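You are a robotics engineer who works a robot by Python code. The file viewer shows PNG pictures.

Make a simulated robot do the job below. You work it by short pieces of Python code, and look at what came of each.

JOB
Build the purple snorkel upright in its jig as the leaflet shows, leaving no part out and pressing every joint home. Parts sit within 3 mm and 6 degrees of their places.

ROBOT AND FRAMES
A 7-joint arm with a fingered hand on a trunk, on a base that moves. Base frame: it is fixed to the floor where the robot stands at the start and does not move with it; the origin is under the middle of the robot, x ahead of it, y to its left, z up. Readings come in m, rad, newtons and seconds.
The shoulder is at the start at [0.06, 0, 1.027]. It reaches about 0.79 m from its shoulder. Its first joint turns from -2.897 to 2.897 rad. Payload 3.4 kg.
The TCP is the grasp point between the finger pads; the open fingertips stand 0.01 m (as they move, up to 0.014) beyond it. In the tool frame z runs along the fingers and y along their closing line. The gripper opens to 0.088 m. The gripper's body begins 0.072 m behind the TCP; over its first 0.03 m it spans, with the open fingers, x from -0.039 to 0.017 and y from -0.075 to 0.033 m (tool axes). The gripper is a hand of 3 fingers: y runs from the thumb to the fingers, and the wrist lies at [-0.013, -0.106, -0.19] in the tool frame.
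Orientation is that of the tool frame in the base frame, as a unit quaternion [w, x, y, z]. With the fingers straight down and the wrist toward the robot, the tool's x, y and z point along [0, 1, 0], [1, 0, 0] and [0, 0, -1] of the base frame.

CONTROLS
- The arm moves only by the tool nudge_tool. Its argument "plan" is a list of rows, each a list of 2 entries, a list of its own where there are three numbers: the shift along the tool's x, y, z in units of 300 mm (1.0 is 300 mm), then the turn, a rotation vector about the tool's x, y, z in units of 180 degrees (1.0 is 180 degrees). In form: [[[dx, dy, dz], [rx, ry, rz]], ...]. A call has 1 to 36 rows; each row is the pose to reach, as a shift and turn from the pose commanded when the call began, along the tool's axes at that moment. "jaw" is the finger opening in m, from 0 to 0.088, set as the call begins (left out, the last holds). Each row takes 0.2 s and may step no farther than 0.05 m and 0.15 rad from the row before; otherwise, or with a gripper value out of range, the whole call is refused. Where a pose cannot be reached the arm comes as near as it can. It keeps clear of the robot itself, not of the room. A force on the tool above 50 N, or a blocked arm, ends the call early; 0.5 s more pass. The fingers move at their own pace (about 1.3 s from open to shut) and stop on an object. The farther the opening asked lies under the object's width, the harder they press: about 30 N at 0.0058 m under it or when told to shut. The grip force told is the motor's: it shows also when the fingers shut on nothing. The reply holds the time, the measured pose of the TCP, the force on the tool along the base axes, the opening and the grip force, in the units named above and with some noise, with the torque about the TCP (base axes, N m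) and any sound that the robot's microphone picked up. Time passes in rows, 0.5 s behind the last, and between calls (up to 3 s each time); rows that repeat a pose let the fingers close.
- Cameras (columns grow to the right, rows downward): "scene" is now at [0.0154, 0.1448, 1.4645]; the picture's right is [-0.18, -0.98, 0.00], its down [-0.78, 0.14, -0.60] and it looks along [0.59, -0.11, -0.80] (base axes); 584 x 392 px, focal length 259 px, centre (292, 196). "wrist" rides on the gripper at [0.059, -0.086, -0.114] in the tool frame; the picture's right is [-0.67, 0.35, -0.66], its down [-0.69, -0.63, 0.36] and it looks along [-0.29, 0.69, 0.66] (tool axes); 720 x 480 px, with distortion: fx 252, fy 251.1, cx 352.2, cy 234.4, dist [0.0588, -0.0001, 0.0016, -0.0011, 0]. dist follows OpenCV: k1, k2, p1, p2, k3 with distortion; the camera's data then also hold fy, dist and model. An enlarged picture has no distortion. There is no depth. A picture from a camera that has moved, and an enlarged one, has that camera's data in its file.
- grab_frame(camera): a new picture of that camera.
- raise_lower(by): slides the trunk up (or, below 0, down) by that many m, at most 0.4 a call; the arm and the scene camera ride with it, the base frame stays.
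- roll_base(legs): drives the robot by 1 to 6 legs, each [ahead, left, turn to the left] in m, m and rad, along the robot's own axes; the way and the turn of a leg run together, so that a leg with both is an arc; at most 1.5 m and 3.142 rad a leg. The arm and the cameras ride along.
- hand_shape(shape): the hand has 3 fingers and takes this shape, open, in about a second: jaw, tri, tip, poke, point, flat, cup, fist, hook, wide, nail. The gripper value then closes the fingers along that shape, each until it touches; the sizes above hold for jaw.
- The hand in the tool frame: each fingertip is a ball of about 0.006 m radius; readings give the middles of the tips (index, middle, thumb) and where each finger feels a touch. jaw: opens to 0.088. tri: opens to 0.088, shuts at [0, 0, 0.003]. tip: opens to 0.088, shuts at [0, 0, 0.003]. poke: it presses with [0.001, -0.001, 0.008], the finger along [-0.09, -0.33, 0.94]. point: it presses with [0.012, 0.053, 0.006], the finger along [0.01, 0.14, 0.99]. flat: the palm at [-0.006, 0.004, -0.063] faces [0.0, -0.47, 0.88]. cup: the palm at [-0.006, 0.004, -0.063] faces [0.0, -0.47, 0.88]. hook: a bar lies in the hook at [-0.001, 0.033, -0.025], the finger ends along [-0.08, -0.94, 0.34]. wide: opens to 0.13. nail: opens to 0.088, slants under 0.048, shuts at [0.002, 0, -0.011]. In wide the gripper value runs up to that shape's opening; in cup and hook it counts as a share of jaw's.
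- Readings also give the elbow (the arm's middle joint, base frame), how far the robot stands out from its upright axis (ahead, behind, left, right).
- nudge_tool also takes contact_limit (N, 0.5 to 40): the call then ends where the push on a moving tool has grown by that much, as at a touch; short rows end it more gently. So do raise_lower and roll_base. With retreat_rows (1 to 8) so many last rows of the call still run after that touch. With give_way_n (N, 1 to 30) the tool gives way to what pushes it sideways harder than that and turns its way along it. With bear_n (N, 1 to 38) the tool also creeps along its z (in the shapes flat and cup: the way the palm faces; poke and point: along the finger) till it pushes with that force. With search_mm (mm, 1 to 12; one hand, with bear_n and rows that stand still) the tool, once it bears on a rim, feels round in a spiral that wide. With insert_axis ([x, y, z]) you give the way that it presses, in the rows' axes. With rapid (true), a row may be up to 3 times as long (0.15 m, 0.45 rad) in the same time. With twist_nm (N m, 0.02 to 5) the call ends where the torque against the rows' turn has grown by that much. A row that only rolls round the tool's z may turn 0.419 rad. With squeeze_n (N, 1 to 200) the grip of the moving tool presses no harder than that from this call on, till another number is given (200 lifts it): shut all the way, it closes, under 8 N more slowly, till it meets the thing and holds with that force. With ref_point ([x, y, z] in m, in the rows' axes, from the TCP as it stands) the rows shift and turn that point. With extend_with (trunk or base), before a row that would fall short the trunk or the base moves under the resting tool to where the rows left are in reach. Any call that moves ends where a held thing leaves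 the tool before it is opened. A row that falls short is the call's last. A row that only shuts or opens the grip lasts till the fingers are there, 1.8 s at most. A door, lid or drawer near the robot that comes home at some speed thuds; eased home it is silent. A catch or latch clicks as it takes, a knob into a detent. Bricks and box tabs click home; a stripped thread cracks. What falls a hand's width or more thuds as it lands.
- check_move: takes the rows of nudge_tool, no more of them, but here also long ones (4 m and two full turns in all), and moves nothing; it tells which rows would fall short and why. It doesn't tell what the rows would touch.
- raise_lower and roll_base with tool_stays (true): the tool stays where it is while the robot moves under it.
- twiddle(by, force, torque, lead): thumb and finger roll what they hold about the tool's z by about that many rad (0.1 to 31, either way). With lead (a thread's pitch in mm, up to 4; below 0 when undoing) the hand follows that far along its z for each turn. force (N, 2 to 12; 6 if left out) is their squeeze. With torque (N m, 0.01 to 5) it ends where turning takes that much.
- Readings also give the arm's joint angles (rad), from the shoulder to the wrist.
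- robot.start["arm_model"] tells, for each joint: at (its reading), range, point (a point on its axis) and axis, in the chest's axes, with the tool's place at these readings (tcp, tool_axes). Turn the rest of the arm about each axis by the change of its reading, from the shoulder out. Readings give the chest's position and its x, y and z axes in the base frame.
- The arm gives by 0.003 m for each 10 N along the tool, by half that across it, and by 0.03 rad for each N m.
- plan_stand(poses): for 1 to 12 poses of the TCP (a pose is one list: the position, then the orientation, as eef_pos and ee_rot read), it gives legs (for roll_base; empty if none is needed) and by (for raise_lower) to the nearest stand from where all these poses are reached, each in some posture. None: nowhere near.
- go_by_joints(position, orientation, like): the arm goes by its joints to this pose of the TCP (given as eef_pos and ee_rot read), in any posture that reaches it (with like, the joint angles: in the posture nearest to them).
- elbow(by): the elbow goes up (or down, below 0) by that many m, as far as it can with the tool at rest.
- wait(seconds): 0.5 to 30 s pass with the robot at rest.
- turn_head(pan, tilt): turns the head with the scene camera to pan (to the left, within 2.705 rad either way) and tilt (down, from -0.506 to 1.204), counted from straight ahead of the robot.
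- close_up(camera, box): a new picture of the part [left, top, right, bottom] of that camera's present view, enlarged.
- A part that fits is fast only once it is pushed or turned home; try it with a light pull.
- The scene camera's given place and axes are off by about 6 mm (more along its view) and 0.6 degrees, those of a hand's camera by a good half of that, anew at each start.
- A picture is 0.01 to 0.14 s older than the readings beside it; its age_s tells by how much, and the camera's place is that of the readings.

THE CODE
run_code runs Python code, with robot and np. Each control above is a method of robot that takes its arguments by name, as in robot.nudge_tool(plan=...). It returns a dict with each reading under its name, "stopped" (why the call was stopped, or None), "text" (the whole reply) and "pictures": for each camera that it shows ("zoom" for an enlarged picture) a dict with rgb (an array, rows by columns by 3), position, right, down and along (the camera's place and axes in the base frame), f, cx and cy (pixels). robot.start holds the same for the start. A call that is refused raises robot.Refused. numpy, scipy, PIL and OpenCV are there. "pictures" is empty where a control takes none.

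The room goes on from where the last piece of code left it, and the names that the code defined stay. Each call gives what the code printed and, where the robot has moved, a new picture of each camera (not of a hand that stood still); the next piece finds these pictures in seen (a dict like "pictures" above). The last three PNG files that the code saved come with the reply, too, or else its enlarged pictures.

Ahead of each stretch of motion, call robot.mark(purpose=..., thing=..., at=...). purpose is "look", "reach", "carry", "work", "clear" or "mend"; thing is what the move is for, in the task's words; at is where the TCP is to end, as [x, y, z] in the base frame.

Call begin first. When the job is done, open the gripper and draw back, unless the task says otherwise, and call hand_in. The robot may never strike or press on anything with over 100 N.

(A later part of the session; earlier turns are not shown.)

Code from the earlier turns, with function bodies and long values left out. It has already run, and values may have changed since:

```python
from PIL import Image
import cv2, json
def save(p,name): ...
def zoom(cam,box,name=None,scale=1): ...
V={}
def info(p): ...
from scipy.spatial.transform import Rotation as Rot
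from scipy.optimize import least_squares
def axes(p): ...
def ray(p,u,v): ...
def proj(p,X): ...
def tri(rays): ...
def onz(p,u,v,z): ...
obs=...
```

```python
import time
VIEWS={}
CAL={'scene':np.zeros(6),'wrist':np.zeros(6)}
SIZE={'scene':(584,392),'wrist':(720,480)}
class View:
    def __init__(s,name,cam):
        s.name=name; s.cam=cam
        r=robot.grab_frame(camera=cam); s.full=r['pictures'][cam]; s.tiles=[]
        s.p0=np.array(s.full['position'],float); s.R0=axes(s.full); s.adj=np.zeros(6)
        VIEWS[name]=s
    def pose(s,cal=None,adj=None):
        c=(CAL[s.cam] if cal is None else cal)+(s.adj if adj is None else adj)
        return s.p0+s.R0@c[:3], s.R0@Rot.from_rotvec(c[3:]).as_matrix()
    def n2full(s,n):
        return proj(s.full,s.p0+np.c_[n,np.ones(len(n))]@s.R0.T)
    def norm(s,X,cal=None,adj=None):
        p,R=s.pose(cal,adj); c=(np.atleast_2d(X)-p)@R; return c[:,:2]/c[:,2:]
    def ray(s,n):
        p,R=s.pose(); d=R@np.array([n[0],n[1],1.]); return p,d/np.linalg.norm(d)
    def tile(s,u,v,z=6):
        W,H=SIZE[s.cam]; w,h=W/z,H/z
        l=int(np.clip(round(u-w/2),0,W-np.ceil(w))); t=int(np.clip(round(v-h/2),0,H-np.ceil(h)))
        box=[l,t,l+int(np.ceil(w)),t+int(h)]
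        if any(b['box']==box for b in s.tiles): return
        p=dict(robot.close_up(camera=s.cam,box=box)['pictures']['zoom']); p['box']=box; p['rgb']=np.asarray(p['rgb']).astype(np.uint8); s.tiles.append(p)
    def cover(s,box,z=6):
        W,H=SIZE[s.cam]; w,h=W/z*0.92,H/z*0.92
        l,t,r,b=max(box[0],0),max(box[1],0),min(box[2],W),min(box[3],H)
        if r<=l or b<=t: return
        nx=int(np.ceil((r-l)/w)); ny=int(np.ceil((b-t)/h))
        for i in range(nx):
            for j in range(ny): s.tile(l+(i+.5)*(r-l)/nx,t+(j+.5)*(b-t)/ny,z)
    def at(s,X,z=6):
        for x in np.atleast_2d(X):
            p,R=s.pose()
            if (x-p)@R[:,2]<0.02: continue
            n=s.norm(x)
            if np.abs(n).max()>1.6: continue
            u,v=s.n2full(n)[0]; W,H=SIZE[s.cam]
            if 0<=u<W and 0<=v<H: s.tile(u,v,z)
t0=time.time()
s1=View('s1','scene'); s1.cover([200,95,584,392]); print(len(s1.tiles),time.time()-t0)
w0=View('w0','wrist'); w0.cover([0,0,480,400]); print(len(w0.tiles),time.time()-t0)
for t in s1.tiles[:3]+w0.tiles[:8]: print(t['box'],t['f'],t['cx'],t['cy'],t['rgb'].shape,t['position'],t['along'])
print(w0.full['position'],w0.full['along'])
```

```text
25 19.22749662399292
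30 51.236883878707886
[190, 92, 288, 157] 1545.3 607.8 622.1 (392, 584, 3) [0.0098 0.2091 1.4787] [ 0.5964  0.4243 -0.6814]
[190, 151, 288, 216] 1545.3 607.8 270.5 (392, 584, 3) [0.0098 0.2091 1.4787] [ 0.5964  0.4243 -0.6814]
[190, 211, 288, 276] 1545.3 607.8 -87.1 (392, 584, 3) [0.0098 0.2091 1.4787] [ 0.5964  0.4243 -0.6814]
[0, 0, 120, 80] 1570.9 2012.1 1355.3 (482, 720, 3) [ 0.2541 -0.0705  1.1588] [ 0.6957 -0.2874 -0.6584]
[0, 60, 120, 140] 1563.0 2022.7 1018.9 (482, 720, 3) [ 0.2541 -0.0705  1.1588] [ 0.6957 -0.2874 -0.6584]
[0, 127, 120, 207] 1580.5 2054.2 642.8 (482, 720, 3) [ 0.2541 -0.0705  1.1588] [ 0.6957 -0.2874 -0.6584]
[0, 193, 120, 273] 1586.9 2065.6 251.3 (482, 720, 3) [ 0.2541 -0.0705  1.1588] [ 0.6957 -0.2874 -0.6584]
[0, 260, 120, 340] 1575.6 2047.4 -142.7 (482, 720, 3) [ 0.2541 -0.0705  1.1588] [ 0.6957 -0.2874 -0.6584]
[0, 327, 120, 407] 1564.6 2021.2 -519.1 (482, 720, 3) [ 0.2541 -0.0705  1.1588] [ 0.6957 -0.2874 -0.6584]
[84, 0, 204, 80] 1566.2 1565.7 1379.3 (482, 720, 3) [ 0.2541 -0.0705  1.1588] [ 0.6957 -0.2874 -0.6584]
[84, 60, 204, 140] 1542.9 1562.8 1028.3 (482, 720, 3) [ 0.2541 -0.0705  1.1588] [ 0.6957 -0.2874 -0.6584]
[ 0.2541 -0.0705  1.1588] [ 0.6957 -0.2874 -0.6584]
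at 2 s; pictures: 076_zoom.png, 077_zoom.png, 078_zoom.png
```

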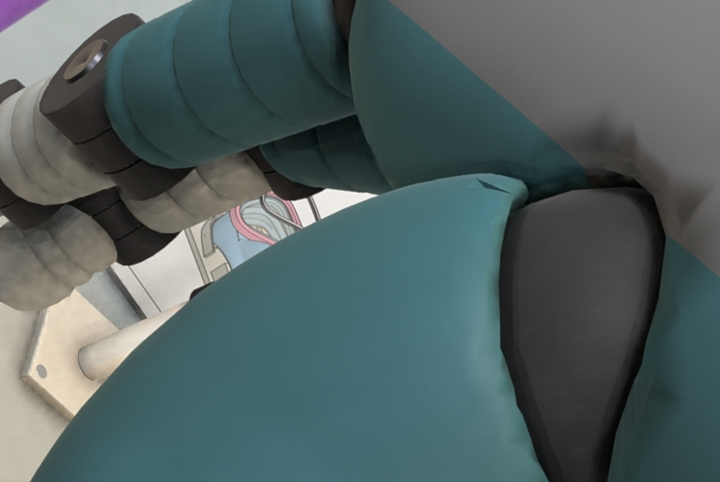

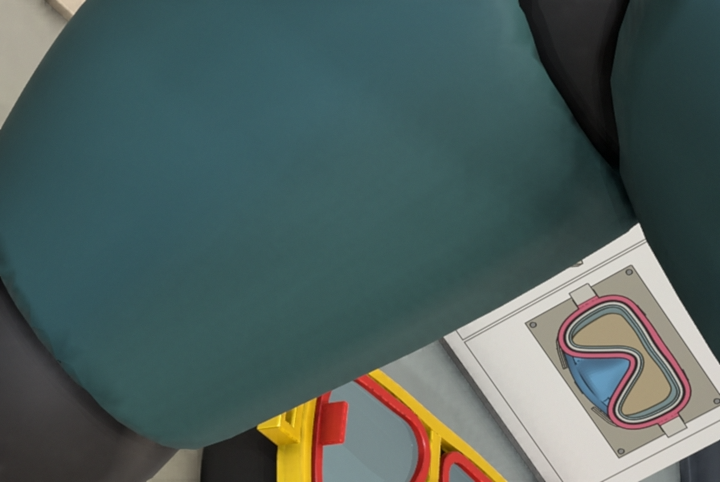

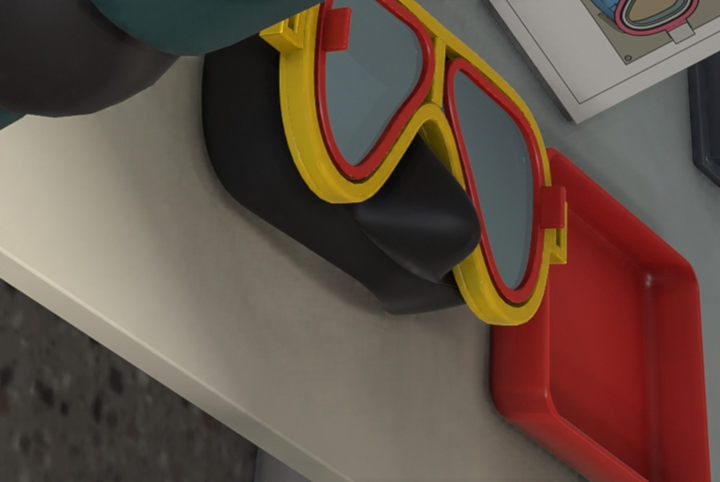

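```python
robot.mark(purpose="look",thing="jig and snorkel parts",at=[0.3417,-0.1313,1.0457])
r=robot.turn_head(pan=-0.15,tilt=0.80); print(r['text'])
s2=View('s2','scene'); s2.cover([0,100,584,320]); print(len(s2.tiles))
def sample(view,n):
    # n: (...,2) normalized coords in the given camera axes
    sh=n.shape[:-1]; out=np.zeros(sh+(3,),np.uint8)
    uv=view.n2full(n.reshape(-1,2)).reshape(sh+(2,)).astype(np.float32)
    out=cv2.remap(np.asarray(view.full['rgb']).astype(np.uint8),uv[...,0]-.5,uv[...,1]-.5,cv2.INTER_CUBIC)
    best=np.zeros(sh); cover=[]
    for t in view.tiles:
        H,W=t['rgb'].shape[:2]; u=(n[...,0]*t['f']+t['cx']).astype(np.float32); v=(n[...,1]*t['f']+t['cy']).astype(np.float32)
        m=np.minimum(np.minimum(u,W-u),np.minimum(v,H-v))
        if m.max()<3: continue
        cover.append(((m>3).mean()*(t['f']/1500)**2,t,u,v,m))
    cover.sort(key=lambda c:c[0])
    for _,t,u,v,m in cover:
        im=cv2.remap(t['rgb'],u-.5,v-.5,cv2.INTER_CUBIC); ok=m>3
        out[ok]=im[ok]
    return out
class Virt:
    # upright virtual picture of a view, centred on X, 'span' metres wide at X
    def __init__(s,view,X,span=0.1,size=(600,600),up=(0,0,1)):
        s.view=view; p,R=view.pose(); X=np.array(X,float); d=X-p; L=np.linalg.norm(d); z=d/L
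        x=np.cross(z,up); x/=np.linalg.norm(x); y=np.cross(z,x)
        s.Q=R.T@np.c_[x,y,z]; s.f=size[0]*L/span; s.size=size; s.mm=1000*span/size[0]
        uu,vv=np.meshgrid(np.arange(size[0]),np.arange(size[1]))
        s.img=sample(view,s.n(uu,vv))
    def n(s,u,v):
        u=np.asarray(u,float);v=np.asarray(v,float)
        d=np.stack([(u-s.size[0]/2)/s.f,(v-s.size[1]/2)/s.f,np.ones_like(u)],-1)@s.Q.T
        return d[...,:2]/d[...,2:]
    def px(s,X):
        n=s.view.norm(X); return s.npx(n)
    def npx(s,n):
        n=np.atleast_2d(n); d=np.c_[n,np.ones(len(n))]@s.Q
        return d[:,:2]/d[:,2:]*s.f+np.array(s.size)/2
    def ray(s,u,v): return s.view.ray(s.n(u,v))
    def onz(s,u,v,z):
        o,d=s.ray(u,v); return o+d*(z-o[2])/d[2]
    def show(s,curves=(),pts=(),gamma=1.0,grid=0,label=None):
        im=s.img.copy()
        if gamma!=1: im=(255*(im/255.)**gamma).astype(np.uint8)
        im=np.ascontiguousarray(im)
        if grid:
            for g in range(0,s.size[0],grid):
                cv2.line(im,(g,0),(g,8),(0,255,255),1); cv2.putText(im,str(g),(g+2,18),0,0.35,(0,255,255),1)
            for g in range(0,s.size[1],grid):
                cv2.line(im,(0,g),(8,g),(0,255,255),1); cv2.putText(im,str(g),(10,g+4),0,0.35,(0,255,255),1)
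        for c in curves:
            for q in s.px(c):
                if np.abs(q).max()<5000: cv2.circle(im,(int(round(q[0]*16)),int(round(q[1]*16))),12,(0,255,0),-1,cv2.LINE_AA,4)
        for q in pts:
            q=s.px(q)[0]; cv2.drawMarker(im,(int(round(q[0])),int(round(q[1]))),(255,0,0),cv2.MARKER_CROSS,10,1)
        cv2.putText(im,label or s.view.name,(s.size[0]-110,s.size[1]-8),0,0.5,(255,255,0),1)
        return im
def ortho(view,c,z,span=(0.1,0.1),res=0.0002):
    W,H=int(span[0]/res),int(span[1]/res)
    uu,vv=np.meshgrid(np.arange(W),np.arange(H))
    X=np.stack([c[0]-(vv-H/2)*res,c[1]-(uu-W/2)*res,np.full(uu.shape,z)],-1)
    return sample(view,view.norm(X.reshape(-1,3)).reshape(H,W,2)),X
def out(name,ims,cols=None):
    if isinstance(ims,np.ndarray): ims=[ims]
    cols=cols or len(ims); h=max(i.shape[0] for i in ims); w=max(i.shape[1] for i in ims)
    rows=(len(ims)+cols-1)//cols; M=np.zeros((rows*h,cols*w,3),np.uint8)
    for k,i in enumerate(ims): M[(k//cols)*h:(k//cols)*h+i.shape[0],(k%cols)*w:(k%cols)*w+i.shape[1]]=i
    Image.fromarray(M).save(name)
def circ(c,r,n=48):
    a=np.linspace(0,2*np.pi,n,endpoint=False); return np.c_[c[0]+r*np.cos(a),c[1]+r*np.sin(a),np.full(n,c[2])]
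out('a.png',[ortho(v,(0.62,0.15),0.725,(1.4,0.5),0.001)[0] for v in (s1,s2,w0)],1)
```

```text
t: 3.0
eef_pos: [0.3419, -0.131, 1.0457]
ee_rot: [0.001, 0.707, 0.707, -0.001]
ft_force: [0.4, 0.0, -0.3]
moment: [0.02, 0.04, 0.02]
gripper_width: 0.0875
grasp_force: 0.0
shape: jaw
fingertips: [[0.0051, 0.0484, 0.0017], [-0.0093, 0.0502, 0.0034], [-0.0003, -0.0504, 0.0008]]
joint angles: [0.265, -0.48, -0.316, 2.262, 0.274, 0.805, -0.724]
elbow: [-0.0294, 0.0127, 1.2729]
trunk travel left (down, up): [-0.5, 0.09]
robot x, y, heading: [0.0015, -0.0015, -0.002]
stands out: [0.406, 0.245, 0.238, 0.236]
chest position: [-0.0004, 0.0003, 1.0261]
chest axes: [[1.0, 0.0, 0.0008], [0.0, 1.0, -0.0004], [-0.0008, 0.0004, 1.0]]
head pan, tilt: [-0.15, 0.799]
28
at 3 s; pictures: scene, wrist, a.png
```

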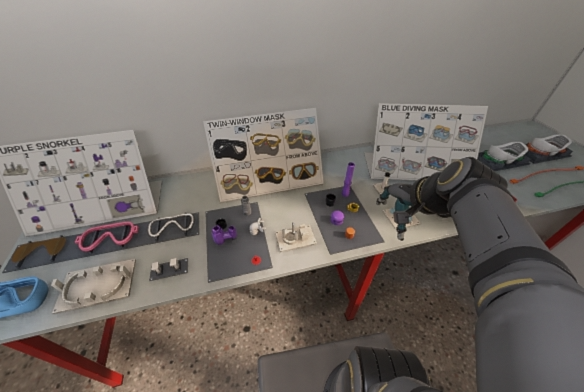

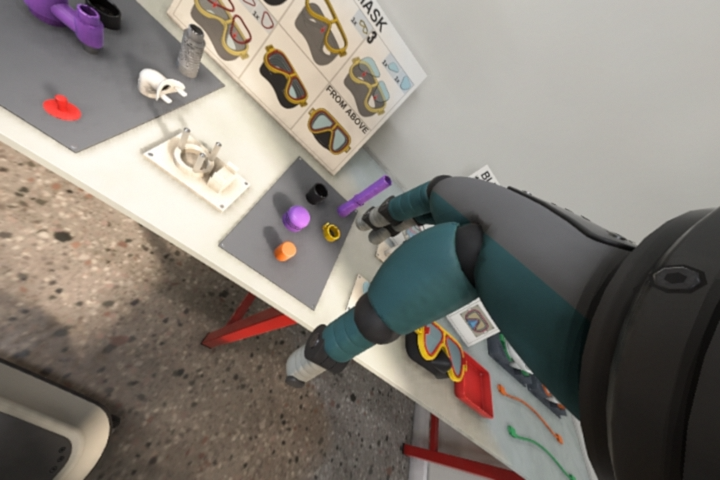

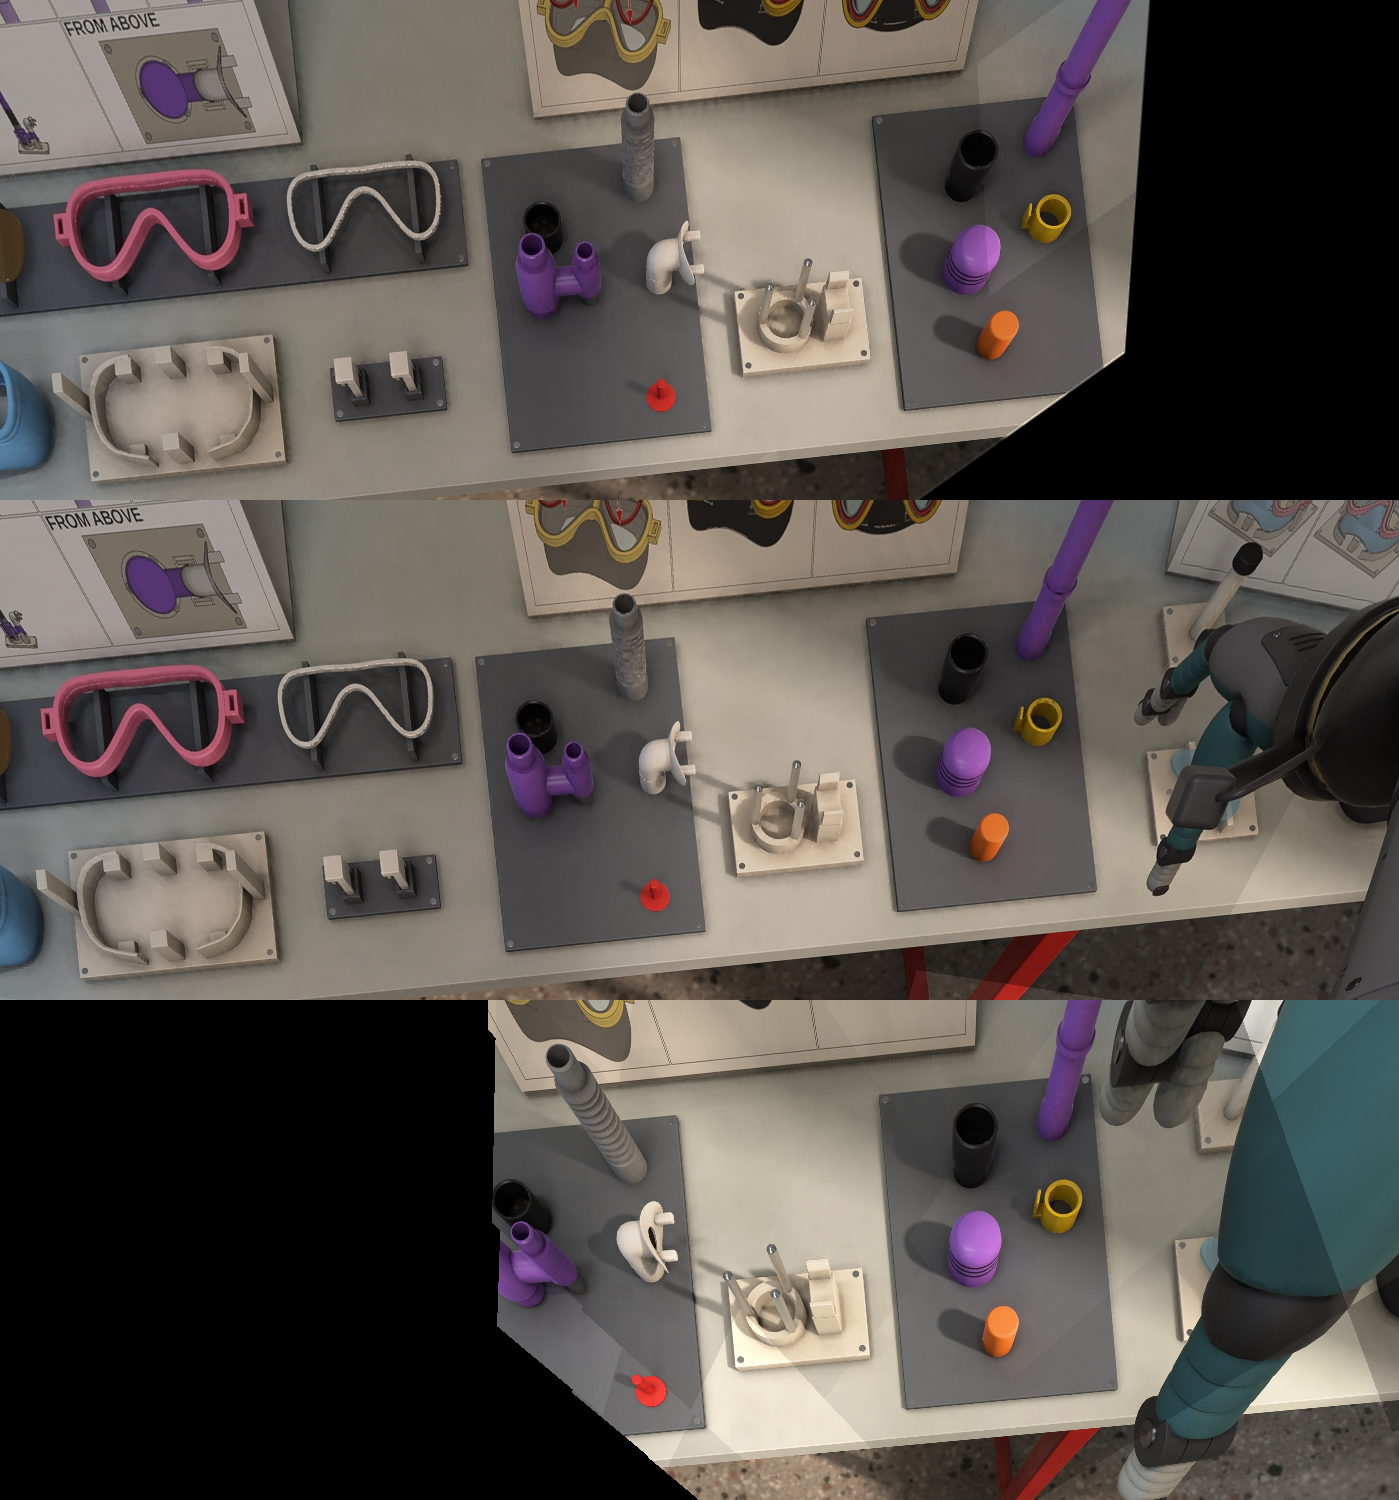

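```python
from scipy.ndimage import gaussian_filter, gaussian_filter1d
def find_disc(view,c,z,r=0.0032,win=0.005,res=0.0001):
    S=2*(win+r+0.002)
    im,X=ortho(view,c,z,(S,S),res); g=np.log(im.astype(float).mean(2)+10); g=gaussian_filter(g,1.5)
    gy,gx=np.gradient(g); best=None
    for rr in np.arange(r*0.75,r*1.3,0.0001):
        k=int(rr/res)+4; yy,xx=np.mgrid[-k:k+1,-k:k+1]; d=np.hypot(xx,yy)+1e-9; w=np.exp(-.5*((d-rr/res)/1.5)**2); w/=w.sum()
        mag=np.hypot(gx,gy); sc=np.minimum(1,np.percentile(mag,93)/(mag+1e-9))
        s=cv2.filter2D(gx*sc,-1,w*xx/d)+cv2.filter2D(gy*sc,-1,w*yy/d); s=np.abs(s)
        H,W=s.shape; m=int(win/res); sub=s[H//2-m:H//2+m+1,W//2-m:W//2+m+1]; j,i=np.unravel_index(sub.argmax(),sub.shape); j+=H//2-m;i+=W//2-m
        if best is None or s[j,i]>best[0]:
            dx=.5*(s[j,i-1]-s[j,i+1])/(s[j,i-1]-2*s[j,i]+s[j,i+1]); dy=.5*(s[j-1,i]-s[j+1,i])/(s[j-1,i]-2*s[j,i]+s[j+1,i])
            best=(s[j,i],i+np.clip(dx,-1,1),j+np.clip(dy,-1,1),rr)
    sc,i,j,rr=best; H,W=g.shape
    P=np.array([c[0]-(j-H/2)*res,c[1]-(i-W/2)*res,z])
    vis=np.ascontiguousarray(im); cv2.circle(vis,(int(i*16),int(j*16)),int(rr/res*16),(0,255,0),1,cv2.LINE_AA,4)
    return P,rr,sc,vis
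G={'s1':dict(jFL=(741,296),jFR=(858,285),jNL=(748,365),jNR=(864,353),lFL=(487,163),lFR=(675,143),lNL=(516,444),lNR=(705,425),rFL=(878,121),rNL=(908,402),mFL=(84,357),mFR=(269,341),mNL=(95,473),mNR=(280,455),sNL=(340,414),sNR=(440,403),sFR=(436,362),gFR=(453,166),gNR=(461,260)),
's2':dict(jFL=(733,295),jFR=(850,285),jNL=(740,365),jNR=(857,354),lFL=(481,161),lFR=(669,143),lNL=(510,444),lNR=(699,425),rFL=(872,122),rNL=(902,403),rNR=(1090,385),mFL=(74,355),mFR=(259,338),mNL=(85,471),mNR=(270,453),sNL=(332,412),sNR=(433,402),sFR=(429,361),gFR=(446,164),gNR=(454,257),qFL=(1153,257),qNR=(1250,331),pFL=(1169,111)),
'w0':dict(jFR=(859,273),jNL=(740,359),jNR=(865,348),lFR=(672,121),lNR=(698,422),rFL=(886,100),rFR=(1086,80),rNL=(911,401),rNR=(1110,384),qFL=(1183,243))}
OBS={}; ims=[]
for vn,d in G.items():
    for k,(u,v) in d.items():
        c=(0.62-(v-250)*.001,0.15-(u-700)*.001)
        P,rr,sc,vis=find_disc(VIEWS[vn],c,0.725,win=0.003)
        OBS[(vn,k)]=VIEWS[vn].norm(P)[0]
        cv2.putText(vis,f'{vn} {k} {rr*1000:.1f}',(2,12),0,0.4,(255,255,0),1); ims.append(vis)
out('a.png',ims,9)
```

```text
at 3 s; pictures: a.png
```

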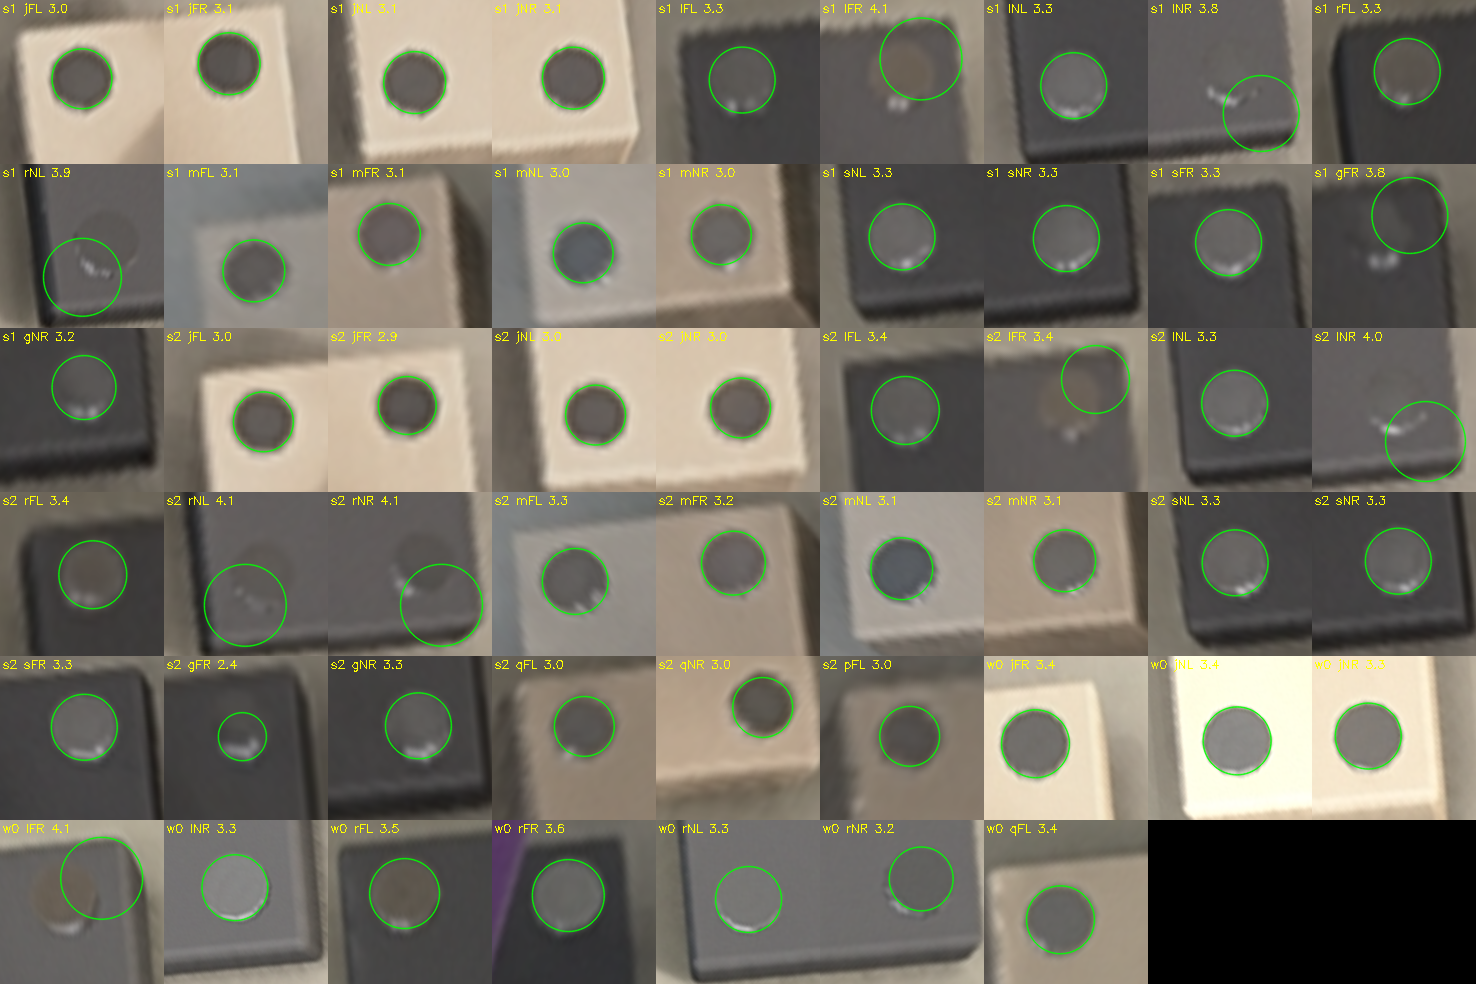

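```python
def manual(vn,k,i,j):
    u,v=G[vn][k]; c=(0.62-(v-250)*.001,0.15-(u-700)*.001)
    old=dict(CAL); P=np.array([c[0]-(j-82)*1e-4,c[1]-(i-82)*1e-4,0.725]); OBS[(vn,k)]=VIEWS[vn].norm(P)[0]; WT[(vn,k)]=0.4
WT={}
manual('s1','lFR',80,73); manual('s2','lFR',84,74); manual('w0','lFR',63,74)
manual('s1','rNL',106,80); manual('s2','rNL',98,81); manual('s2','rNR',98,70); manual('s1','lNR',80,71); manual('s2','lNR',82,73)
manual('w0','rNR',99,62)
for k in [('s1','gFR'),('s2','gFR')]: OBS.pop(k)
# pin tops
ims=[]
PG={'s1':dict(pinL=(770,287),pinF=(808,262),pinN=(812,302)),'s2':dict(pinL=(758,289),pinF=(797,264),pinN=(800,303)),'w0':dict(pinL=(727,276),pinF=(772,249),pinN=(776,294))}
for vn,d in PG.items():
    for k,(u,v) in d.items():
        P=np.array([0.62-(v-250)*.001,0.15-(u-700)*.001,0.725]); o,dd=VIEWS[vn].ray(VIEWS[vn].norm(P)[0]); P=o+dd*(0.785-o[2])/dd[2]
        P,rr,sc,vis=find_disc(VIEWS[vn],P,0.785,r=0.0038,win=0.002)
        OBS[(vn,k)]=VIEWS[vn].norm(P)[0]; cv2.putText(vis,f'{vn} {k} {rr*1000:.1f}',(2,12),0,0.4,(255,255,0),1); ims.append(vis)
out('a.png',ims,3)
LM={}
GROUP={'j':'jig','m':'mj','q':'qj','l':'mat','r':'mat','s':'mat','g':'mat'}
EXTRA=[]
def BA(verbose=True,sig_adj=(0.0002,0.0004)):
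    global LM
    keys=[k for k in sorted(set(k for _,k in OBS)) if sum(1 for (_,kk) in OBS if kk==k)>=2]
    obs=[(vn,k) for (vn,k) in OBS if k in keys]; vns=sorted(set(v for v,_ in obs))
    grp=lambda k: 'pin' if k.startswith('pin') else GROUP.get(k[0])
    gs=sorted(set(grp(k) for k in keys if grp(k)))
    X0=[LM[k] if k in LM else tri([VIEWS[v].ray(OBS[(v,kk)]) for v,kk in obs if kk==k])[0] for k in keys]
    g0=[np.mean([x[2] for x,k in zip(X0,keys) if grp(k)==g]) for g in gs]
    x0=np.r_[CAL['scene'],CAL['wrist'],np.ravel(X0),g0,np.ravel([VIEWS[v].adj for v in vns])]
    nk=len(keys); ki={k:i for i,k in enumerate(keys)}
    by={v:[k for vv,k in obs if vv==v] for v in vns}
    def unpack(x): return {'scene':x[:6],'wrist':x[6:12]},x[12:12+3*nk].reshape(-1,3),x[12+3*nk:12+3*nk+len(gs)],x[12+3*nk+len(gs):].reshape(-1,6)
    def res(x,detail=False):
        cal,X,gz,adj=unpack(x); r=[]; det={}
        for i,v in enumerate(vns):
            vw=VIEWS[v]; P=X[[ki[k] for k in by[v]]]; n=vw.norm(P,cal[vw.cam],adj[i]); e=n-np.array([OBS[(v,k)] for k in by[v]])
            L=np.linalg.norm(P-vw.p0,axis=1)[:,None]; w=np.array([WT.get((v,k),1) for k in by[v]])[:,None]
            r.append((e*w/np.hypot(0.00015,0.00008/L)).ravel())
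            for k,ee in zip(by[v],e*L*1000): det[(v,k)]=ee
            r.append(adj[i]/np.repeat(sig_adj,3))
        r.append(cal['scene']/np.array([.004,.004,.008,.008,.008,.008])); r.append(cal['wrist']/np.array([.003,.003,.004,.005,.005,.005]))
        r.append(np.array([(X[ki[k],2]-gz[gs.index(grp(k))])/0.0001 for k in keys if grp(k)]))
        for f in EXTRA: r.append(f(cal,{k:X[ki[k]] for k in keys},dict(zip(gs,gz)),dict(zip(vns,adj))))
        return det if detail else np.concatenate(r)
    s=least_squares(res,x0,loss='soft_l1',f_scale=2,x_scale=0.001)
    cal,X,gz,adj=unpack(s.x); CAL.update({k:v.copy() for k,v in cal.items()}); LM.update({k:X[i].copy() for k,i in ki.items()})
    for v,a in zip(vns,adj): VIEWS[v].adj=a.copy()
    sd=np.sqrt(np.diag(np.linalg.pinv(s.jac.T@s.jac)))
    if verbose:
        print('cost',round(s.cost,1),'n',len(s.fun)-len(s.x))
        print('scene',CAL['scene']*1000,'sd',np.round(sd[:6]*1000,1)); print('wrist',CAL['wrist']*1000,'sd',np.round(sd[6:12]*1000,1))
        print(dict(zip(gs,np.round(gz,4))))
        for k in keys:
            if k[0]=='j' or k.startswith('pin'): print(k,LM[k],np.round(sd[12+3*ki[k]:15+3*ki[k]]*1000,1))
        det=res(s.x,True); print('worst',[(k,np.round(det[k],2).tolist()) for k in sorted(det,key=lambda k:-np.linalg.norm(det[k]))[:6]])
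        for v in vns[-8:]: print(v,np.round(VIEWS[v].adj*1000,2))
BA()
```

```text
cost 10.8 n 61
scene [ 1.4784  0.6367 -6.4385 11.9425 12.0346  8.2493] sd [0.7 2.4 2.2 1.1 3.1 3. ]
wrist [-1.1197 -2.4212  0.8717  2.3346 -8.1409  3.2368] sd [2.4 2.  4.  3.  1.9 2.8]
{'jig': np.float64(0.7652), 'mat': np.float64(0.7611), 'mj': np.float64(0.766), 'pin': np.float64(0.818), 'qj': np.float64(0.7602)}
jFL [0.5545 0.1048 0.7652] [5.3 2.7 5.7]
jFR [ 0.5645 -0.0058  0.7652] [5.5 3.  5.7]
jNL [0.4873 0.0987 0.7652] [4.7 2.4 5.7]
jNR [ 0.4973 -0.0119  0.7652] [4.9 2.8 5.7]
pinF [0.5429 0.0522 0.818 ] [5.2 2.7 5.4]
pinL [0.5221 0.0865 0.818 ] [5.  2.6 5.3]
pinN [0.5078 0.049  0.818 ] [4.9 2.6 5.3]
worst [(('s2', 'rNL'), [0.08, 0.38]), (('s1', 'lNR'), [0.22, 0.28]), (('s2', 'rNR'), [-0.19, 0.19]), (('s1', 'rNL'), [-0.21, 0.13]), (('s2', 'pinN'), [0.06, -0.17]), (('s1', 'lFR'), [0.17, 0.03])]
s1 [-0.   -0.01 -0.02  0.04  0.    0.06]
s2 [ 0.01  0.02  0.02 -0.01  0.02 -0.04]
w0 [-0.   -0.01  0.    0.01 -0.04  0.02]
at 3 s; pictures: a.png
```

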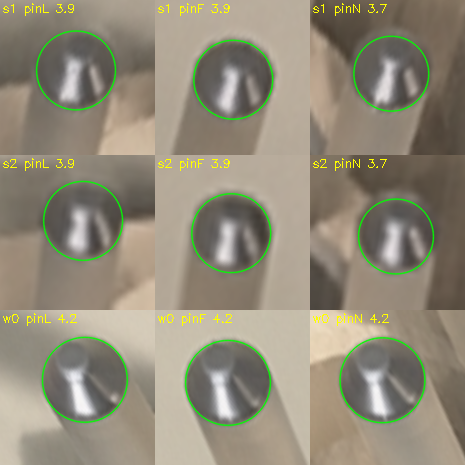

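```python
P0={}
def retri(o):
    rays=[]
    for n,u,v in o:
        p=V[n]; vw=VIEWS[n[:2]]; rays.append(vw.ray([(u-p['cx'])/p['f'],(v-p['cy'])/p['f']]))
    return tri(rays)
for k,o in obs.items():
    X,e=retri(o); P0[k]=X; print(k,X,np.round(e,4))
ims=[]
for c,sp in [((0.524,0.055,0.785),0.14),((0.555,0.27,0.79),0.14)]:
    for v in (s1,s2,w0): ims.append(Virt(v,c,sp,(520,520)).show(gamma=0.7,grid=50))
out('a.png',ims,3)
```

```text
jsNL [0.4875 0.0989 0.7651] [0.0001 0.0001]
jsFR [ 0.5642 -0.0056  0.7658] [0.0001 0.0001]
jsNR [ 0.4972 -0.0116  0.7656] [0.0001 0.0001]
pinL [0.5222 0.0869 0.8179] [0. 0.]
pinF [0.5426 0.0523 0.8184] [0.0001 0.0001]
pinN [0.5081 0.0492 0.8178] [0.0002 0.0002]
mlNR [0.4336 0.141  0.7604] [0.0004 0.0004]
mlFR [0.7107 0.1658 0.7584] [0.0006 0.0006]
mrFL [ 0.7279 -0.0317  0.7598] [0.0002 0.0002]
mrNL [ 0.4517 -0.0568  0.7607] [0. 0.]
flextop [0.6671 0.2021 0.839 ] [0.0006 0.0006]
smalltop [0.5575 0.2506 0.8179] [0.0005 0.0005]
cuptop [0.6173 0.2931 0.7822] [0.0002 0.0002]
valvetop [0.4607 0.1831 0.7814] [0. 0.]
tubetop [ 0.7003 -0.1833  0.9099] [0.0002 0.0002]
toptop [ 0.6577 -0.1094  0.8011] [0.0002 0.0002]
ringtop [ 0.6167 -0.1875  0.7806] [0. 0.]
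floattop [ 0.5025 -0.1336  0.7919] [0.0008 0.0008]
at 3 s; pictures: a.png
```

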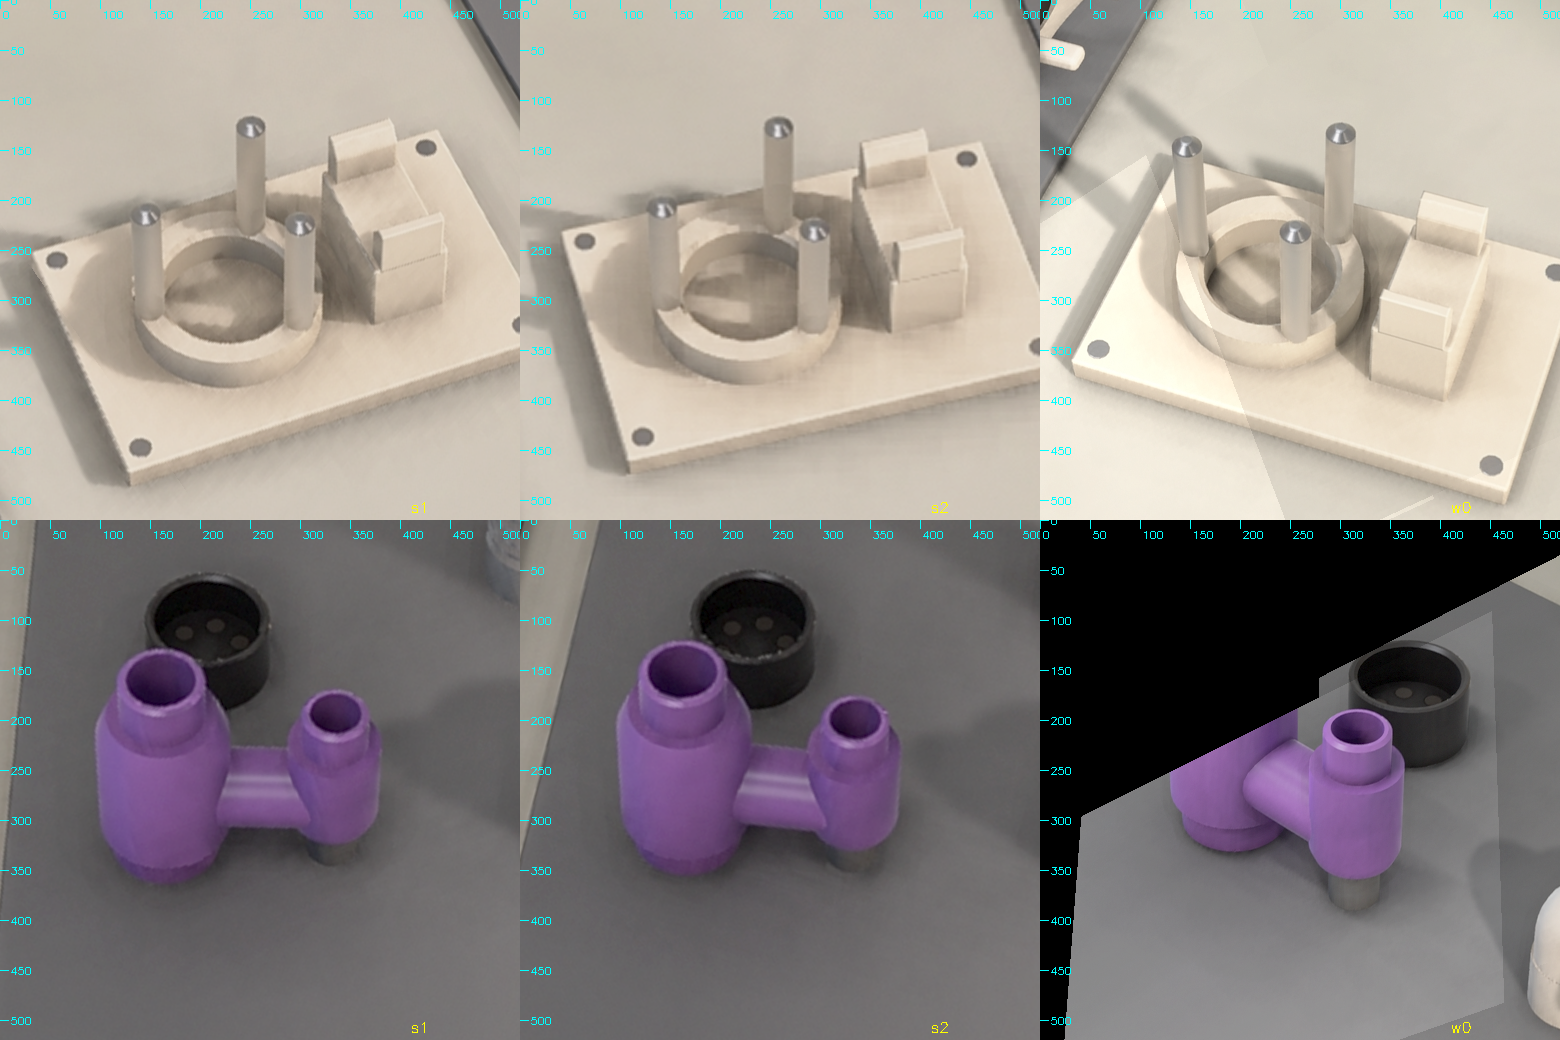

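```python
def q2R(q): return Rot.from_quat([q[1],q[2],q[3],q[0]]).as_matrix()
def R2q(R):
    q=Rot.from_matrix(R).as_quat(); return [float(q[3]),float(q[0]),float(q[1]),float(q[2])]
print(r['eef_pos'],r['ee_rot'])
tp=np.array(r['eef_pos']); tR=q2R(r['ee_rot'])
tips=tp+np.array(r['fingertips'])@tR.T
def ball(v,c,rad,n=24):
    p,_=v.pose(); d=c-p; d/=np.linalg.norm(d); a=np.cross(d,[0,0,1]); a/=np.linalg.norm(a); b=np.cross(d,a); t=np.linspace(0,2*np.pi,n,endpoint=False)
    return c+rad*(np.outer(np.cos(t),a)+np.outer(np.sin(t),b))
out('a.png',[Virt(s2,tp+[0,0,0.04],0.18,(780,780)).show([ball(s2,t,0.006) for t in tips],gamma=0.6,grid=50),Virt(w0,tp+[0,0,0.02],0.22,(780,780)).show([ball(w0,t,0.006) for t in tips],gamma=0.7,grid=50)])
```

```text
[0.3419, -0.131, 1.0457] [0.001, 0.707, 0.707, -0.001]
at 3 s; pictures: a.png
```

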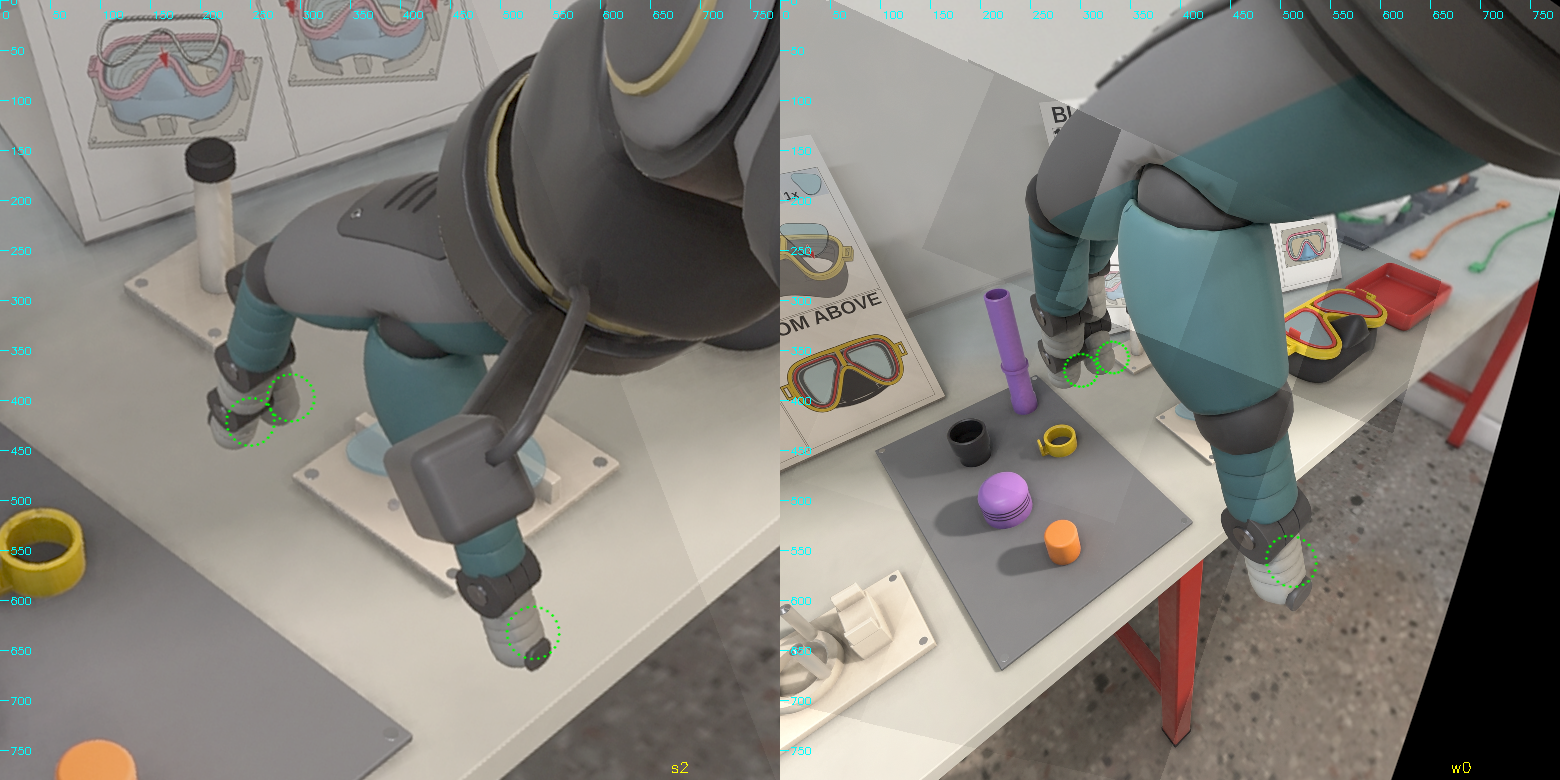

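```python
def fpx(v,u,vv):
    p=v.full
    if 'dist' in p:
        K=np.array([[p['f'],0,p['cx']],[0,p['fy'],p['cy']],[0,0,1.]]); n=cv2.undistortPoints(np.array([[[u,vv]]],float),K,np.array(p['dist'],float))[0,0]
    else: n=[(u-p['cx'])/p['f'],(vv-p['cy'])/p['f']]
    return v.ray(n)
def hit(ry,z): o,d=ry; return o+d*(z-o[2])/d[2]
for z in (0.1,0.2,0.3,0.4): print(z,hit(fpx(s2,259,357),z),hit(fpx(s2,395,336),z))
print('leg foot',hit(fpx(s2,350,318),0),hit(fpx(s2,118,384),0), 'edge',hit(fpx(s2,300,268),0.757),hit(fpx(s2,200,291),0.757))
AM=robot.start['arm_model']
JA=np.array(AM['at']);JP=np.array(AM['point']);JX=np.array(AM['axis']);JX/=np.linalg.norm(JX,axis=1)[:,None];JR=np.array(AM['range'])
T0=np.eye(4);T0[:3,:3]=np.array(AM['tool_axes']).T;T0[:3,3]=AM['tcp']
def fk(q,allp=False):
    T=np.eye(4);pts=[]
    for i in range(7):
        pts.append(T[:3,:3]@JP[i]+T[:3,3])
        R=Rot.from_rotvec(JX[i]*(q[i]-JA[i])).as_matrix();S=np.eye(4);S[:3,:3]=R;S[:3,3]=JP[i]-R@JP[i];T=T@S
    T=T@T0
    return (T,np.array(pts)) if allp else T
RD=np.array([[0,1,0],[1,0,0],[0,0,-1.]]).T
def Ryaw(deg,tilt=0): return Rot.from_euler('z',deg,degrees=True).as_matrix()@Rot.from_euler('y',-tilt,degrees=True).as_matrix()@RD
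def ik(p,R,chest,q0):
    def f(q):
        T=fk(q); return np.r_[(T[:3,3]+chest-p)*100,Rot.from_matrix(T[:3,:3]@R.T).as_rotvec()*20,(q-q0)*0.02]
    s=least_squares(f,np.clip(q0,JR[:,0]+.01,JR[:,1]-.01),bounds=(JR[:,0],JR[:,1])); return s.x,np.linalg.norm(s.fun[:6])
tg={'cup':((0.617,0.293,0.777),90),'jigcup':((0.524,0.064,0.785),16),'valve':((0.461,0.183,0.778),30),'body':((0.56,0.29,0.83),10),'mouth':((0.57,0.185,0.79),5),'flex':((0.667,0.202,0.82),45),'tube':((0.70,-0.183,0.89),0),'ring':((0.617,-0.188,0.775),5),'top':((0.658,-0.109,0.795),30),'float':((0.50,-0.134,0.785),60),'stack':((0.524,0.064,1.12),60),'stack0':((0.524,0.064,1.1),5),'mid':((0.524,0.064,0.9),70)}
for ch in ([0.10,0.06,1.026],[0.10,0.06,0.90],[0.12,0.06,0.85]):
    print(ch)
    for k,(p,y) in tg.items():
        q,e=ik(np.array(p),Ryaw(y),np.array(ch),JA); print('  ',k,np.round(q,2),round(e,3),'elbow',np.round(fk(q,True)[1][3]+ch,2))
```

```text
0.1 [0.3593 0.2392 0.1   ] [ 0.3407 -0.4232  0.1   ]
0.2 [0.3345 0.2323 0.2   ] [ 0.3173 -0.382   0.2   ]
0.3 [0.3097 0.2255 0.3   ] [ 0.2938 -0.3408  0.3   ]
0.4 [0.285  0.2187 0.4   ] [ 0.2704 -0.2996  0.4   ]
leg foot [ 0.4897 -0.2605  0.    ] [0.3812 0.9032 0.    ] edge [0.4154 0.0518 0.757 ] [0.39   0.3493 0.757 ]
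[0.1, 0.06, 1.026]
   cup [-0.01  0.99  0.39  1.35  0.46  0.75 -1.7 ] 0.0 elbow [0.4  0.07 1.14]
   jigcup [-0.48  0.47 -0.62  2.41  2.18  0.53 -2.38] 0.0 elbow [0.3  0.11 1.25]
   valve [ 0.15  0.36  0.4   2.57 -0.17 -0.37 -0.16] 0.185 elbow [0.28 0.06 1.26]
   body [-0.35  0.46  0.26  2.05  1.64 -0.34 -1.38] 0.0 elbow [0.29 0.12 1.25]
   mouth [-0.37  0.48 -0.04  2.19  0.69 -0.21 -0.47] 0.0 elbow [0.3  0.11 1.24]
   flex [ 0.15  0.75  0.36  1.62  0.51  0.34 -1.17] 0.0 elbow [0.36 0.04 1.19]
   tube [ 0.51  0.79 -0.04  1.24  0.6   0.62 -0.93] 0.0 elbow [ 0.34 -0.04  1.19]
   ring [ 0.94  0.86  0.37  1.61  0.65  0.32 -1.42] 0.0 elbow [ 0.3  -0.11  1.17]
   top [ 0.67  0.88  0.22  1.45  0.71  0.63 -1.62] 0.0 elbow [ 0.34 -0.07  1.17]
   float [ 0.89  0.73  0.13  1.75  0.67  0.96 -2.3 ] 0.0 elbow [ 0.29 -0.09  1.2 ]
   stack [ 0.09 -0.05 -0.19  1.65  0.63  1.39 -1.4 ] 0.0 elbow [0.18 0.05 1.29]
   stack0 [ 0.18 -0.34  0.09  1.99  0.18  0.85 -0.25] 0.0 elbow [0.11 0.07 1.28]
   mid [ 0.3   0.25  0.02  2.04  0.8   0.98 -2.02] 0.0 elbow [0.25 0.03 1.27]
[0.1, 0.06, 0.9]
   cup [-0.06  0.72  0.3   1.34  0.52  0.98 -1.56] 0.0 elbow [0.36 0.08 1.07]
   jigcup [-0.02 -0.07 -0.15  2.39  0.85  0.32 -1.17] 0.0 elbow [0.18 0.05 1.16]
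   valve [-0.36 -0.22 -0.08  2.57  0.7   0.21 -0.9 ] 0.003 elbow [0.14 0.05 1.16]
   body [-0.65  0.16 -0.06  1.96 -0.53  0.48  0.83] 0.0 elbow [0.22 0.1  1.15]
   mouth [-0.57  0.12 -0.25  2.16 -0.47  0.26  0.66] 0.0 elbow [0.22 0.09 1.16]
   flex [-0.03  0.48  0.14  1.55  0.53  0.65 -1.  ] 0.0 elbow [0.31 0.07 1.12]
   tube [ 0.45  0.68 -0.15  1.    0.51  0.94 -0.74] 0.0 elbow [ 0.33 -0.03  1.08]
   ring [ 0.63  0.54 -0.03  1.6   0.78  0.64 -1.3 ] 0.0 elbow [ 0.29 -0.04  1.11]
   top [ 0.54  0.62  0.04  1.41  0.71  0.88 -1.43] 0.0 elbow [ 0.32 -0.03  1.09]
   float [-1.39 -1.11 -1.68  1.74 -0.5   1.17 -1.31] 0.0 elbow [ 0.15 -0.18  1.01]
   stack [ 0.19  0.11 -0.11  1.05  0.65  1.76 -1.14] 0.0 elbow [0.22 0.04 1.16]
   stack0 [ 0.14 -0.23  0.05  1.49  0.12  1.25 -0.17] 0.0 elbow [0.14 0.06 1.16]
   mid [ 0.15  0.05 -0.13  1.85  0.69  1.27 -1.73] 0.0 elbow [0.21 0.05 1.16]
[0.12, 0.06, 0.85]
   cup [-0.08  0.57  0.28  1.41  0.54  1.04 -1.52] 0.0 elbow [0.35 0.08 1.05]
   jigcup [-0.01 -0.26 -0.15  2.39  0.49  0.46 -0.8 ] 0.0 elbow [0.15 0.05 1.11]
   valve [-0.16 -0.44  0.12  2.56  0.48  0.43 -0.62] 0.0 elbow [0.1  0.05 1.1 ]
   body [-0.4   0.03  0.23  1.94 -0.48  0.63  0.76] 0.0 elbow [0.22 0.08 1.11]
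   mouth [-0.07 -0.06  0.27  2.17 -0.35  0.42  0.54] 0.0 elbow [0.2  0.07 1.11]
   flex [-0.06  0.35  0.1   1.57  0.5   0.75 -0.93] 0.0 elbow [0.3  0.07 1.08]
   tube [ 0.46  0.6  -0.18  0.97  0.5   1.05 -0.71] 0.0 elbow [ 0.34 -0.02  1.05]
   ring [ 0.58  0.41 -0.13  1.63  0.75  0.75 -1.25] 0.0 elbow [ 0.29 -0.02  1.08]
   top [ 0.51  0.49 -0.03  1.44  0.7   0.98 -1.4 ] 0.0 elbow [ 0.31 -0.02  1.06]
   float [-1.29 -1.   -1.58  1.75 -0.39  1.25 -1.32] 0.0 elbow [ 0.15 -0.16  0.99]
   stack [ 0.25  0.2  -0.07  0.74  0.7   1.95 -1.01] 0.0 elbow [0.26 0.04 1.1 ]
   stack0 [ 0.13 -0.2   0.04  1.28  0.11  1.43 -0.15] 0.0 elbow [0.16 0.06 1.11]
   mid [ 0.09 -0.05 -0.21  1.8   0.65  1.39 -1.64] 0.0 elbow [0.2  0.05 1.11]
at 3 s; pictures: none, as the robot has not moved
```

```python
def brief(r):
    ks=['t','stopped','eef_pos','ee_rot','ft_force','moment','gripper_width','grasp_force','joint angles']
    print(' | '.join(f'{k}={r.get(k)}' for k in ks))
    base=set(robot.start.keys())
    ex={k:v for k,v in r.items() if k not in base}
    if ex: print('   extra',ex)
robot.mark(purpose="reach",thing="black cup (step 2)",at=[0.442,-0.081,0.89])
r=robot.roll_base(legs=[[0.10,0.05,0.0]]); print(r['text'])
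def snap(name,cam,pts=(),lms=True,box=None):
    v=View(name,cam); v.r=r
    if box is not None: v.cover(box)
    for p in pts: v.at(p)
    return v
s3=View('s3','scene'); s3.cover([0,120,500,350]); w1=View('w1','wrist'); w1.cover([0,0,400,400])
r=robot.raise_lower(by=-0.155); print(r['text'])
```

```text
t: 4.5
eef_pos: [0.4433, -0.0812, 1.0457]
ee_rot: [0.001, 0.707, 0.707, -0.001]
ft_force: [-0.2, 0.3, -0.6]
moment: [-0.01, 0.02, -0.01]
gripper_width: 0.0876
grasp_force: 0.1
shape: jaw
fingertips: [[0.0051, 0.0484, 0.0017], [-0.0093, 0.0502, 0.0034], [-0.0003, -0.0504, 0.0008]]
joint angles: [0.265, -0.48, -0.316, 2.262, 0.274, 0.805, -0.724]
elbow: [0.0687, 0.0616, 1.273]
trunk travel left (down, up): [-0.5, 0.09]
robot x, y, heading: [0.1005, 0.0483, 0.002]
stands out: [0.406, 0.258, 0.279, 0.278]
chest position: [0.099, 0.0507, 1.0261]
chest axes: [[1.0, -0.0001, 0.0006], [0.0001, 1.0, -0.0005], [-0.0006, 0.0005, 1.0]]
head pan, tilt: [-0.15, 0.799]
t: 7.0
eef_pos: [0.4419, -0.0809, 0.891]
ee_rot: [0.0, 0.707, 0.707, 0.0]
ft_force: [0.4, -0.3, -1.0]
moment: [-0.02, 0.02, -0.02]
gripper_width: 0.0876
grasp_force: 0.1
shape: jaw
fingertips: [[0.0051, 0.0484, 0.0017], [-0.0093, 0.0502, 0.0034], [-0.0003, -0.0504, 0.0008]]
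joint angles: [0.264, -0.48, -0.318, 2.26, 0.272, 0.806, -0.724]
elbow: [0.069, 0.0648, 1.1195]
trunk travel left (down, up): [-0.345, 0.245]
robot x, y, heading: [0.1004, 0.0483, 0.002]
stands out: [0.406, 0.258, 0.279, 0.278]
chest position: [0.0996, 0.0507, 0.8707]
chest axes: [[1.0, 0.0, 0.0008], [0.0, 1.0, -0.0004], [-0.0008, 0.0004, 1.0]]
head pan, tilt: [-0.15, 0.799]
at 7 s; pictures: scene, wrist, 158_zoom.png, 159_zoom.png, 160_zoom.png
```

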